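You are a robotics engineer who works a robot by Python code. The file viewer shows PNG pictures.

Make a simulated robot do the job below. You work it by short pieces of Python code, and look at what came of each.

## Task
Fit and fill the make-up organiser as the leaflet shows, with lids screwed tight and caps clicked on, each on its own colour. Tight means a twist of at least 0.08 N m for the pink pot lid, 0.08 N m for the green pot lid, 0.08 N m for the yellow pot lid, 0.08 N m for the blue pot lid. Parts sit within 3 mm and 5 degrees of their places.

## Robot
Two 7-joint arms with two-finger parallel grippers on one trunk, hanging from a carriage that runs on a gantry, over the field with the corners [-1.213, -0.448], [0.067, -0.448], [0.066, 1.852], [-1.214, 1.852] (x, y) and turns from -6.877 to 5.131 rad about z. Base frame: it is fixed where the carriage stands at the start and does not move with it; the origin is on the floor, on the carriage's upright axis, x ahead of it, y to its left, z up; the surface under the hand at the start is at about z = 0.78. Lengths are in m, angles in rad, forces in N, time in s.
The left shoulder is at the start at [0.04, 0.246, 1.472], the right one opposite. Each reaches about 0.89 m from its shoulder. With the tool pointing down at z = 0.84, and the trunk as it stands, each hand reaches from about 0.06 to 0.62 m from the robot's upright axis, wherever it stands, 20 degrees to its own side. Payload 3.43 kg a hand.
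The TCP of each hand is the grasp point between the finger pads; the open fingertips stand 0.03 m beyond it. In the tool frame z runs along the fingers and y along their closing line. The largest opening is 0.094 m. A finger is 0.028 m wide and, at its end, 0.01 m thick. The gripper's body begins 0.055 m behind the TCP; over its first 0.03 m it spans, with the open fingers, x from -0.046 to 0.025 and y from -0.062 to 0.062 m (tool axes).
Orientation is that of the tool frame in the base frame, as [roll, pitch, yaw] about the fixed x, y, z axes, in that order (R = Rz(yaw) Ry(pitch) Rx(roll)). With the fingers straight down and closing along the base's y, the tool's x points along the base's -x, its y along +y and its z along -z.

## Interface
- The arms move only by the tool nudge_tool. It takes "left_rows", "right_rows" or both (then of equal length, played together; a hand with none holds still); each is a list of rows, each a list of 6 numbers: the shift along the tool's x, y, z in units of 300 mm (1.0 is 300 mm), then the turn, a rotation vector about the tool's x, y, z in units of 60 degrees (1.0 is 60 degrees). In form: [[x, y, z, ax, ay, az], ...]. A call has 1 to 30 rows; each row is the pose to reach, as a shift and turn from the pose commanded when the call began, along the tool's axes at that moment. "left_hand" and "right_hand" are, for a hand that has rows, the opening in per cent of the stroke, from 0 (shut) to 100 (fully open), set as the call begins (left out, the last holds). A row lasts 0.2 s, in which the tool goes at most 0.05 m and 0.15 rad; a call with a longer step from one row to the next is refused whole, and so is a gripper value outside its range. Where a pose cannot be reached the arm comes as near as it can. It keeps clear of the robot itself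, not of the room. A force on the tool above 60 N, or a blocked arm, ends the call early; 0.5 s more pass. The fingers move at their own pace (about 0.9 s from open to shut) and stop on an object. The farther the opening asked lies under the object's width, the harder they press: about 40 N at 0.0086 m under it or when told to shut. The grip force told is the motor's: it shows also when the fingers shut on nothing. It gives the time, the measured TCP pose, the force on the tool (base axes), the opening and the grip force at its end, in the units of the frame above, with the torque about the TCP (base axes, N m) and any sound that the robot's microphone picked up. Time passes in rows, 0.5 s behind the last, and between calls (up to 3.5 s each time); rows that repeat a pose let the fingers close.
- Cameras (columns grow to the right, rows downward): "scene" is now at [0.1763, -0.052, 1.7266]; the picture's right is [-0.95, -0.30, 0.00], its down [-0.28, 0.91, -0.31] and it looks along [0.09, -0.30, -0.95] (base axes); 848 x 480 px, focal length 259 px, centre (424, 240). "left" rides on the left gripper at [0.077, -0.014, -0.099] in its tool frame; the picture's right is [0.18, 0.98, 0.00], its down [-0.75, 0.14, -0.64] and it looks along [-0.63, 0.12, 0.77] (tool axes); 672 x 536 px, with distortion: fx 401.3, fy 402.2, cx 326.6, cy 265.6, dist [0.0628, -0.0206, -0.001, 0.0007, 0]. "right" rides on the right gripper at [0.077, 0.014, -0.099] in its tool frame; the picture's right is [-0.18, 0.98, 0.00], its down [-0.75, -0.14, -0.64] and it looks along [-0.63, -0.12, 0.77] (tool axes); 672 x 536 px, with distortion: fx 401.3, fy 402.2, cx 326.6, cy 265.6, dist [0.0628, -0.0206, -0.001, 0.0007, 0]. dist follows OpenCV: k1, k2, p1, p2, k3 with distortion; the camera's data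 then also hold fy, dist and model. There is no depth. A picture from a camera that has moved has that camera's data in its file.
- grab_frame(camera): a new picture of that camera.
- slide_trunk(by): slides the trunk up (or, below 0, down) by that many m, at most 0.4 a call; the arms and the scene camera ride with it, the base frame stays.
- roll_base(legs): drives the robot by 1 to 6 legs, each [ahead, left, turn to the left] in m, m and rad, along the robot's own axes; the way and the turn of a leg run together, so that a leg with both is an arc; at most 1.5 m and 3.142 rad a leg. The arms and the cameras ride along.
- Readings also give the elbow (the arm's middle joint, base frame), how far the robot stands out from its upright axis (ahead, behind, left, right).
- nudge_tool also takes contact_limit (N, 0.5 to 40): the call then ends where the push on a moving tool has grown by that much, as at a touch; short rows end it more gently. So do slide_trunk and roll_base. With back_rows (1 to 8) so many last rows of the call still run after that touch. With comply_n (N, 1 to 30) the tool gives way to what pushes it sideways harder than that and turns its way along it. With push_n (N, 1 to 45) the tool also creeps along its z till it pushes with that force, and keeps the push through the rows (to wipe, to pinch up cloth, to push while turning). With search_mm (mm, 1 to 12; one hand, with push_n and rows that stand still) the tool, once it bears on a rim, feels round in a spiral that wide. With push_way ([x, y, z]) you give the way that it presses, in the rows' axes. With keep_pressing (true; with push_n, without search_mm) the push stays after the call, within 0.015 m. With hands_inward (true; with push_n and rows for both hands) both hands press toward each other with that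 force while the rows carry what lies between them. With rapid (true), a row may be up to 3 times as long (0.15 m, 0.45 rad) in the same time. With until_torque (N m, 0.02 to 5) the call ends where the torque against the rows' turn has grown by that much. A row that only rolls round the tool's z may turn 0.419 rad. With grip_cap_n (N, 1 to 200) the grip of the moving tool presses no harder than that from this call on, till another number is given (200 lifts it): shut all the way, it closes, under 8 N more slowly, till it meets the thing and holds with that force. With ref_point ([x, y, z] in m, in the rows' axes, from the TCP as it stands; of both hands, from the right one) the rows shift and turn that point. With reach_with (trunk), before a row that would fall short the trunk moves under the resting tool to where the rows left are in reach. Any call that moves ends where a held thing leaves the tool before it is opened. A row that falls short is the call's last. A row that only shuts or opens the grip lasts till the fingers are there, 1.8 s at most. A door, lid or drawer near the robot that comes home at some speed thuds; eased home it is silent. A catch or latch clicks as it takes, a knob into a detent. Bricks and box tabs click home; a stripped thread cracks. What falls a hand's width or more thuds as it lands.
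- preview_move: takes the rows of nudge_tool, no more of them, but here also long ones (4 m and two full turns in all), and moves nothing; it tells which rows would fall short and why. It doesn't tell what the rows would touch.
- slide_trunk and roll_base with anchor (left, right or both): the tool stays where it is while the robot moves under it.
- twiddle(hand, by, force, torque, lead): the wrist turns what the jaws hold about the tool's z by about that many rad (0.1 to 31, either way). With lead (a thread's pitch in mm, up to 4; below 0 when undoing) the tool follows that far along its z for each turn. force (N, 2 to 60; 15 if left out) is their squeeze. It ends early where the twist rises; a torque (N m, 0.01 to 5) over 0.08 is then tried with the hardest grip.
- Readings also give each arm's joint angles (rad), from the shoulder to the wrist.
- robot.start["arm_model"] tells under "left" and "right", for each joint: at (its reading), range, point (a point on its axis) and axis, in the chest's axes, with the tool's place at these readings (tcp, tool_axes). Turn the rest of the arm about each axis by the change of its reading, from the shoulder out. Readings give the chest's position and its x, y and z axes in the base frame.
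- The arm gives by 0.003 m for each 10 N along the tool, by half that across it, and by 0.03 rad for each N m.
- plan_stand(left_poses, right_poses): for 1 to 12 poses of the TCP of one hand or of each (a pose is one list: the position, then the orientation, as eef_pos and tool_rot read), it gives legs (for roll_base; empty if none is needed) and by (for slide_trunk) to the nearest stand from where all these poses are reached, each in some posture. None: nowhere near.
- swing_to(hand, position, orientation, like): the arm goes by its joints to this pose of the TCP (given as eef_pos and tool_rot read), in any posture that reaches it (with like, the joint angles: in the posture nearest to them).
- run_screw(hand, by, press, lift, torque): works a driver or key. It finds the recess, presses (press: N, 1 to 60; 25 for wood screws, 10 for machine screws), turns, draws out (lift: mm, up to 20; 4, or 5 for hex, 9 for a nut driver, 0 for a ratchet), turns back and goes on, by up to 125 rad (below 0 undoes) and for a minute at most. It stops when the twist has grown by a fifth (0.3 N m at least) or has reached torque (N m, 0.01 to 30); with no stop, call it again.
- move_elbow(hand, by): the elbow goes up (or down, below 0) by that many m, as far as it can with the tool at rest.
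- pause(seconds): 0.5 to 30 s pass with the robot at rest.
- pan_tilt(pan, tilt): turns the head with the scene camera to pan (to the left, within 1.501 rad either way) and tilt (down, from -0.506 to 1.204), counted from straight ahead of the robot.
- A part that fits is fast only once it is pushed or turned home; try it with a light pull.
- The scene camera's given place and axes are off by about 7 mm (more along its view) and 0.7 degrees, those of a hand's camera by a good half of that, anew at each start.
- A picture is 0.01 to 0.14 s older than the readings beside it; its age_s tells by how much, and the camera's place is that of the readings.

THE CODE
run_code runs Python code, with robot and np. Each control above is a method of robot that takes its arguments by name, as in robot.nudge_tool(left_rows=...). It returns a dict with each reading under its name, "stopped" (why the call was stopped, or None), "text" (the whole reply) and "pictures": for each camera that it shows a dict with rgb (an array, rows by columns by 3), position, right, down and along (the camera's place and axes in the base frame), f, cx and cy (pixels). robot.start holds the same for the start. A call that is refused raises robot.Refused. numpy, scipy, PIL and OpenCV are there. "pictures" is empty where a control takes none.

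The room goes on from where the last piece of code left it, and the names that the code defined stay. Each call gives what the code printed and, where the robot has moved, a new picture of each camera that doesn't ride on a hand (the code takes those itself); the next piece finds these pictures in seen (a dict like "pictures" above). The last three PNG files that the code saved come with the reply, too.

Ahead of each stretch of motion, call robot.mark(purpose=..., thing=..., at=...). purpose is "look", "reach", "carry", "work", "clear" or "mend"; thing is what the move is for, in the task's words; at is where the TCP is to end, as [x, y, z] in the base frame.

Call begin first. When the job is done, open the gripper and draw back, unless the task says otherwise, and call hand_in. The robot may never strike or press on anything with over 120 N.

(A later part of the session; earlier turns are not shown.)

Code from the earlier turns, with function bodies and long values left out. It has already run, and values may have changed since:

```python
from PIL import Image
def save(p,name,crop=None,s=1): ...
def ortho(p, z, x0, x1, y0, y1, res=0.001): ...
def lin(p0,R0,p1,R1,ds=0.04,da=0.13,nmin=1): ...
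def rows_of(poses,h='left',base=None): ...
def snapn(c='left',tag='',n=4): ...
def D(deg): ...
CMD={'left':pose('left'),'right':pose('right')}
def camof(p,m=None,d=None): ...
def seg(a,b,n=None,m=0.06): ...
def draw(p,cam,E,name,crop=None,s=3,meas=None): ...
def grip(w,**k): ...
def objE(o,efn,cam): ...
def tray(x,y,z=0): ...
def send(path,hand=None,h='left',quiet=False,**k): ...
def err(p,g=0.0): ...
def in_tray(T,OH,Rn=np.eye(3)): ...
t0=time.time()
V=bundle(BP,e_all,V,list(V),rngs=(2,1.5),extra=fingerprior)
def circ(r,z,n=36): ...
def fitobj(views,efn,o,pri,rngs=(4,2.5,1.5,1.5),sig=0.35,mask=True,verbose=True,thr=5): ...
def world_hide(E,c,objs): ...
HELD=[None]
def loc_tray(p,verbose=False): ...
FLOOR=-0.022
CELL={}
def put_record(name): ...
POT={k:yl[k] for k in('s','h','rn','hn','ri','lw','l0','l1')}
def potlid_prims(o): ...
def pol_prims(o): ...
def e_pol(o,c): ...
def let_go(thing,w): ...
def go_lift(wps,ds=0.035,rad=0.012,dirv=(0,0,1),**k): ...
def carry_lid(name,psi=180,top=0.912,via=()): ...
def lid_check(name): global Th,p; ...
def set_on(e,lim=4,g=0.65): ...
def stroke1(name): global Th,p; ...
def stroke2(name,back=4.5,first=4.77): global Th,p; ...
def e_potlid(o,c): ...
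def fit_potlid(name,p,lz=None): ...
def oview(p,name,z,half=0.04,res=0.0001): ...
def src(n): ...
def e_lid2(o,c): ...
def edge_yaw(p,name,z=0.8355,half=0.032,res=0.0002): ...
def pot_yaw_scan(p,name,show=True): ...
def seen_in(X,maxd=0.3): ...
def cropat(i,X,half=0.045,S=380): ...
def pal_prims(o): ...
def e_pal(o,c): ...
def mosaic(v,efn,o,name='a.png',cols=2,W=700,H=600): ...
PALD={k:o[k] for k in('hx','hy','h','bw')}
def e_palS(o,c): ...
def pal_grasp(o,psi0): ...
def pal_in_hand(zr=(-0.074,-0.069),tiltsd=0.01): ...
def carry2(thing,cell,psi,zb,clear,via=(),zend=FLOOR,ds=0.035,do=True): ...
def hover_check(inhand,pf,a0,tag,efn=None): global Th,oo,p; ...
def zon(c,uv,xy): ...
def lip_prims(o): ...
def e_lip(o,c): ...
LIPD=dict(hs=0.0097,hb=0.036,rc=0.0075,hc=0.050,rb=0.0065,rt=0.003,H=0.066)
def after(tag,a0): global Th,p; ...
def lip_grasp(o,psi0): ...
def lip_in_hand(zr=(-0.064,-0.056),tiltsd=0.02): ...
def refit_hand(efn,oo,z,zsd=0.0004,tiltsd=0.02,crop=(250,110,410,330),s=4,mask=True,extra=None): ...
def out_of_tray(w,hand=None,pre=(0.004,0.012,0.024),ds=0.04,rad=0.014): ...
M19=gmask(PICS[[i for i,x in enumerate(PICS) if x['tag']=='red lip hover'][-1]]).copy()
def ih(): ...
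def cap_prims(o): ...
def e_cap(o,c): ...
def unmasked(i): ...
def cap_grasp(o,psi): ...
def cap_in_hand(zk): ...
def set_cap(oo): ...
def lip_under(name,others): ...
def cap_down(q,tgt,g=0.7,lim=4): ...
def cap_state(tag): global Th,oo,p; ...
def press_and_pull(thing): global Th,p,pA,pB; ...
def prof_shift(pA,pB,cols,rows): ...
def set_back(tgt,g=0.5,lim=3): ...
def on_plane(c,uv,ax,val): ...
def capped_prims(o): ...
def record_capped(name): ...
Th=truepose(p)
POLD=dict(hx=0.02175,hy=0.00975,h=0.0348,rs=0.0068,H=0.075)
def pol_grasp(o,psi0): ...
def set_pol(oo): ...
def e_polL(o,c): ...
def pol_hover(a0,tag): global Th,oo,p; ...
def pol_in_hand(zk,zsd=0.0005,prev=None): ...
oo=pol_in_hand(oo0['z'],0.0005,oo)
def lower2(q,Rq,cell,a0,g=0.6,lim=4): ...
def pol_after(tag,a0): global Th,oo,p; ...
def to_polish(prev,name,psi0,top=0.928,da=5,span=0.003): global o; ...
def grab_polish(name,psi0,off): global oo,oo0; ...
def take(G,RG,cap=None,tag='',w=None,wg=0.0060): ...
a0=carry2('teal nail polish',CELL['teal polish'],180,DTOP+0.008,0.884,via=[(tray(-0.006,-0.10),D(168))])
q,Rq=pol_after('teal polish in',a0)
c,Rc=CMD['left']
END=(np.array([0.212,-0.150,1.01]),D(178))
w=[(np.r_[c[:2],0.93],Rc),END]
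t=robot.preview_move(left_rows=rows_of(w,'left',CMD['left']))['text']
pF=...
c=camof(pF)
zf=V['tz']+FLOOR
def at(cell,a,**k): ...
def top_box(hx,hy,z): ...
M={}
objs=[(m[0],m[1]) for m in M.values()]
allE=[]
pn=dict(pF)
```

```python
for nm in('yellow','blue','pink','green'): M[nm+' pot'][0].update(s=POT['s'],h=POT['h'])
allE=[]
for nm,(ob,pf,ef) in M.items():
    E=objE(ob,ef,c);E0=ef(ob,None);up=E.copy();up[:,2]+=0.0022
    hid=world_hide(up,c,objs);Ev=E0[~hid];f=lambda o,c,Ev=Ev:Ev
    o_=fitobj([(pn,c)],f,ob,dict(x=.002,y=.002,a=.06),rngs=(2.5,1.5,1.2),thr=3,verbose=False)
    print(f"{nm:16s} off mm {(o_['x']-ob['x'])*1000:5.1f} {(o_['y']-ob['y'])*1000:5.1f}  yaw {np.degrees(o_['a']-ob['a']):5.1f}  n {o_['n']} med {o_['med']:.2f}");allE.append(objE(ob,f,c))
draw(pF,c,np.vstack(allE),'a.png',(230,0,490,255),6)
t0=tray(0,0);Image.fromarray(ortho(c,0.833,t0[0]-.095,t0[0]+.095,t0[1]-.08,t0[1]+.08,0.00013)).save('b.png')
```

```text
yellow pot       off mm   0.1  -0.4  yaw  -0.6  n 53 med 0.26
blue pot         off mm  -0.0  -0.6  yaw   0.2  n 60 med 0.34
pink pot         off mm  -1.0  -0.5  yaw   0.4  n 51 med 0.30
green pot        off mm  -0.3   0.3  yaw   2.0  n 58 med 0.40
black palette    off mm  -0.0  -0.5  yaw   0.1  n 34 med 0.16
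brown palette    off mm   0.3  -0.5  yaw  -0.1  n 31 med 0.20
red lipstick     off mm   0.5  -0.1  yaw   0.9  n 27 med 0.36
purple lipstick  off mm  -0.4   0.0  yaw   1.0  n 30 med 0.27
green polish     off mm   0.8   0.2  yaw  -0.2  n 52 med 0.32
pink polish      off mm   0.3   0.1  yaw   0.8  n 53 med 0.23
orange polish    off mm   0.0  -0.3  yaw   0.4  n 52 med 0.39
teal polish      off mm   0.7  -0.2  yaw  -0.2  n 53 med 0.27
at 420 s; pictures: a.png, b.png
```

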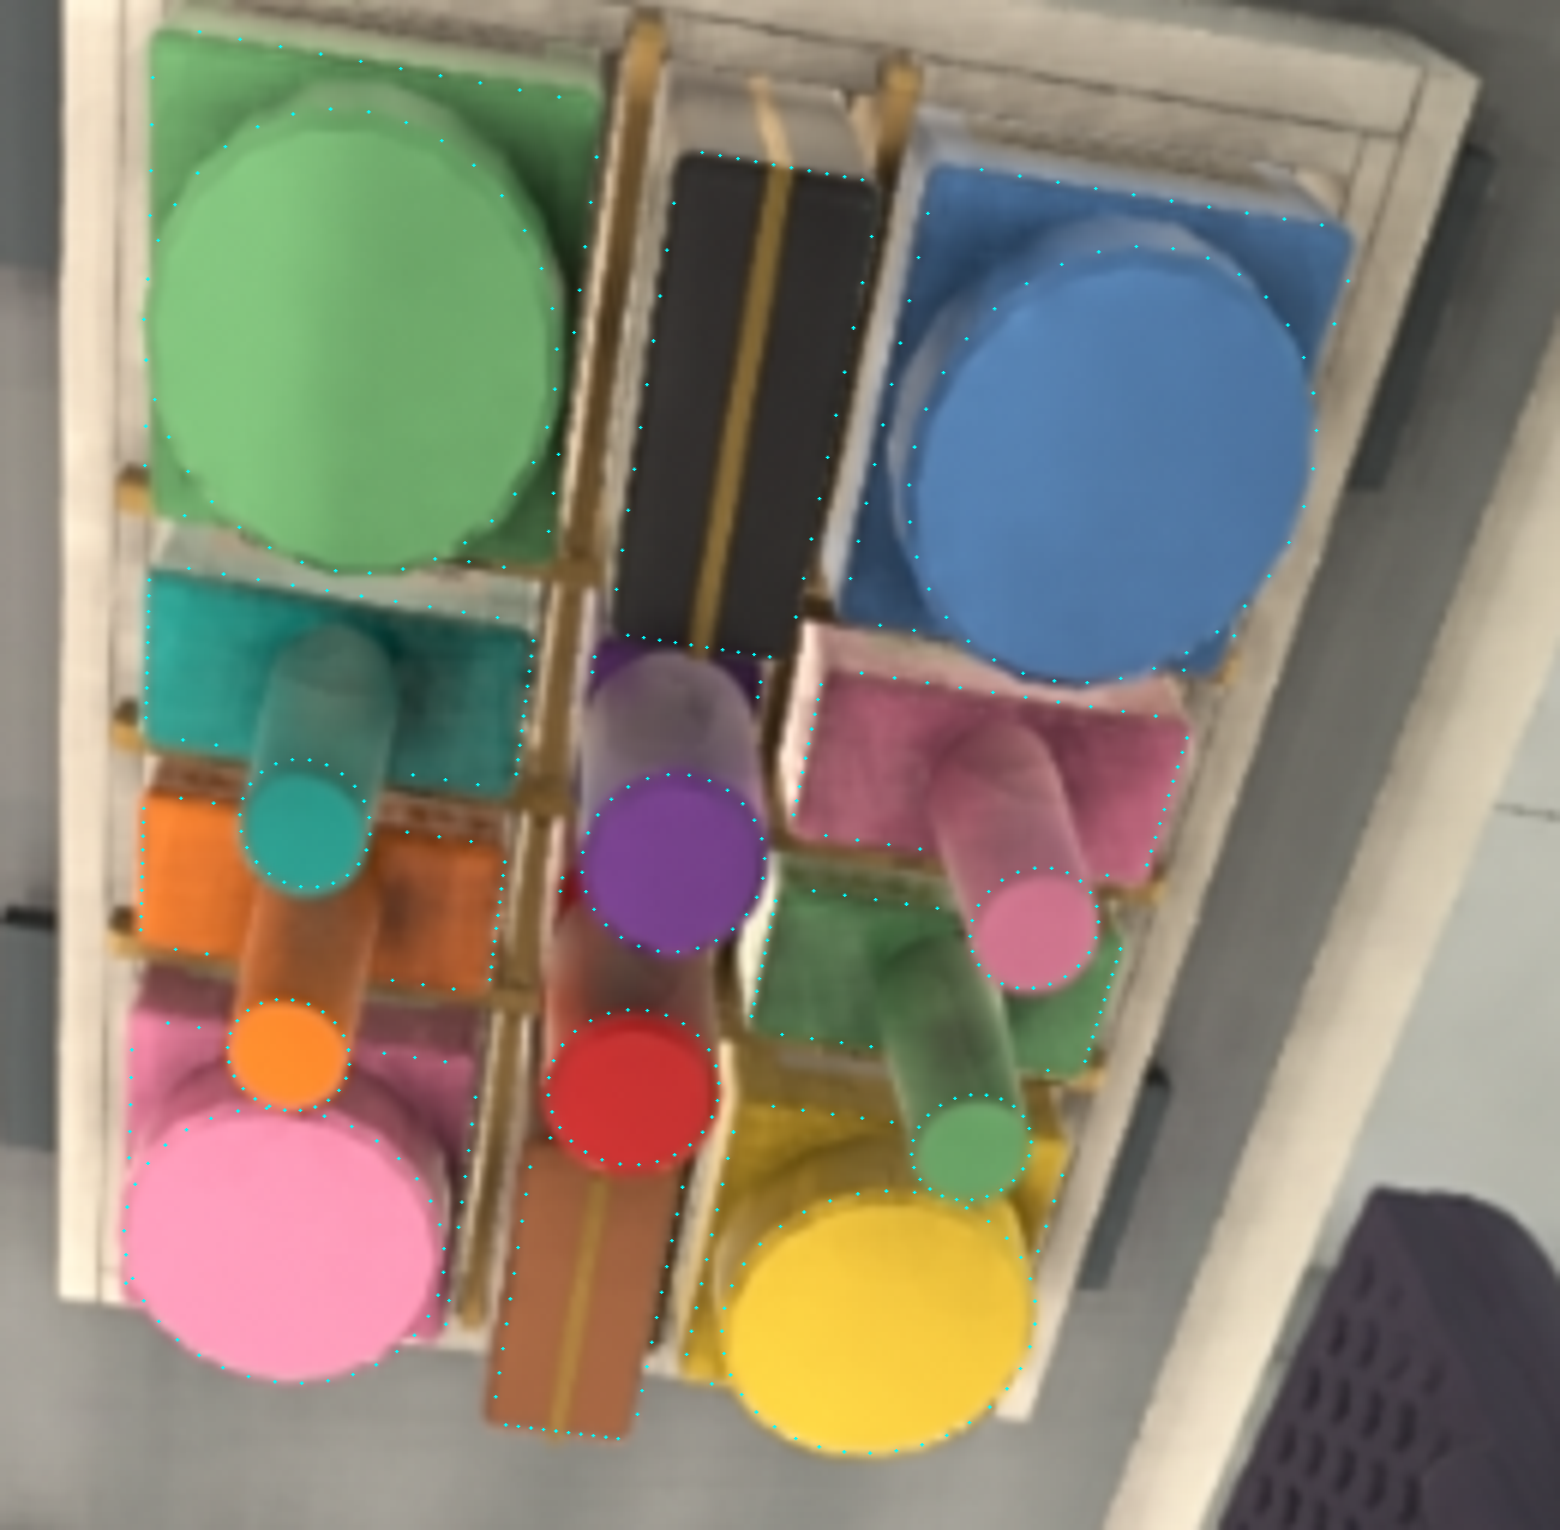

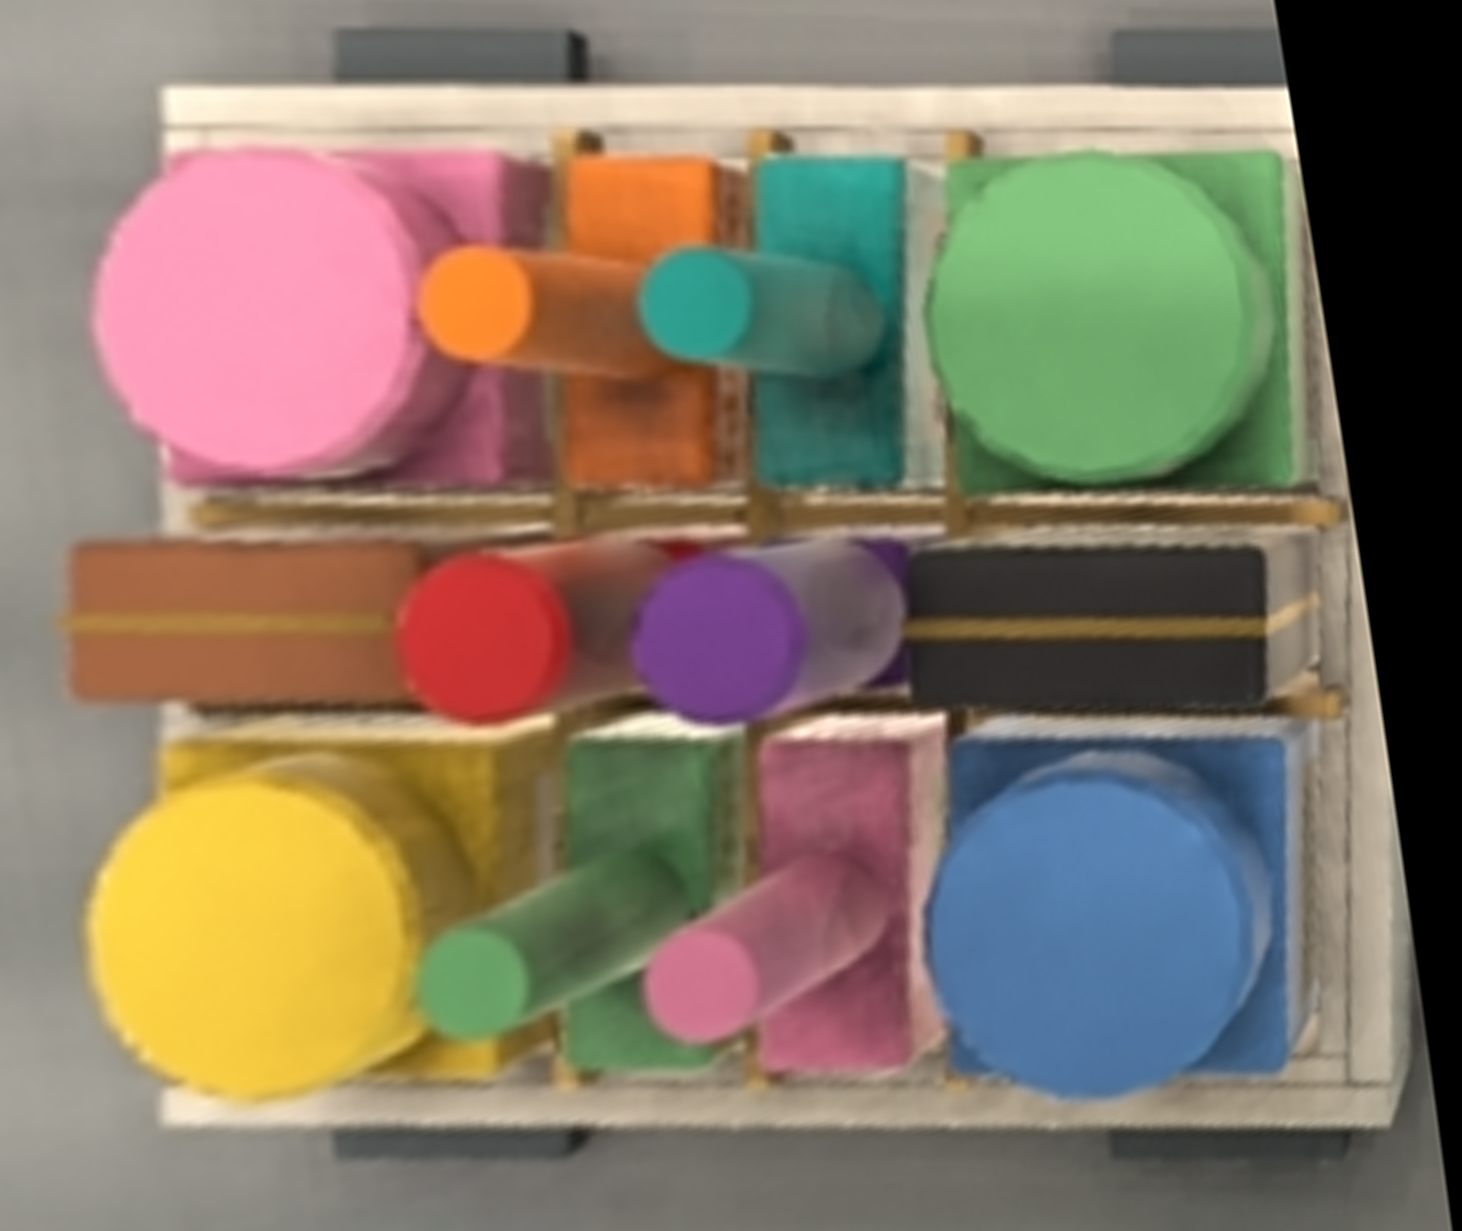

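Request:
hand_in()

```text
Handed in.
```

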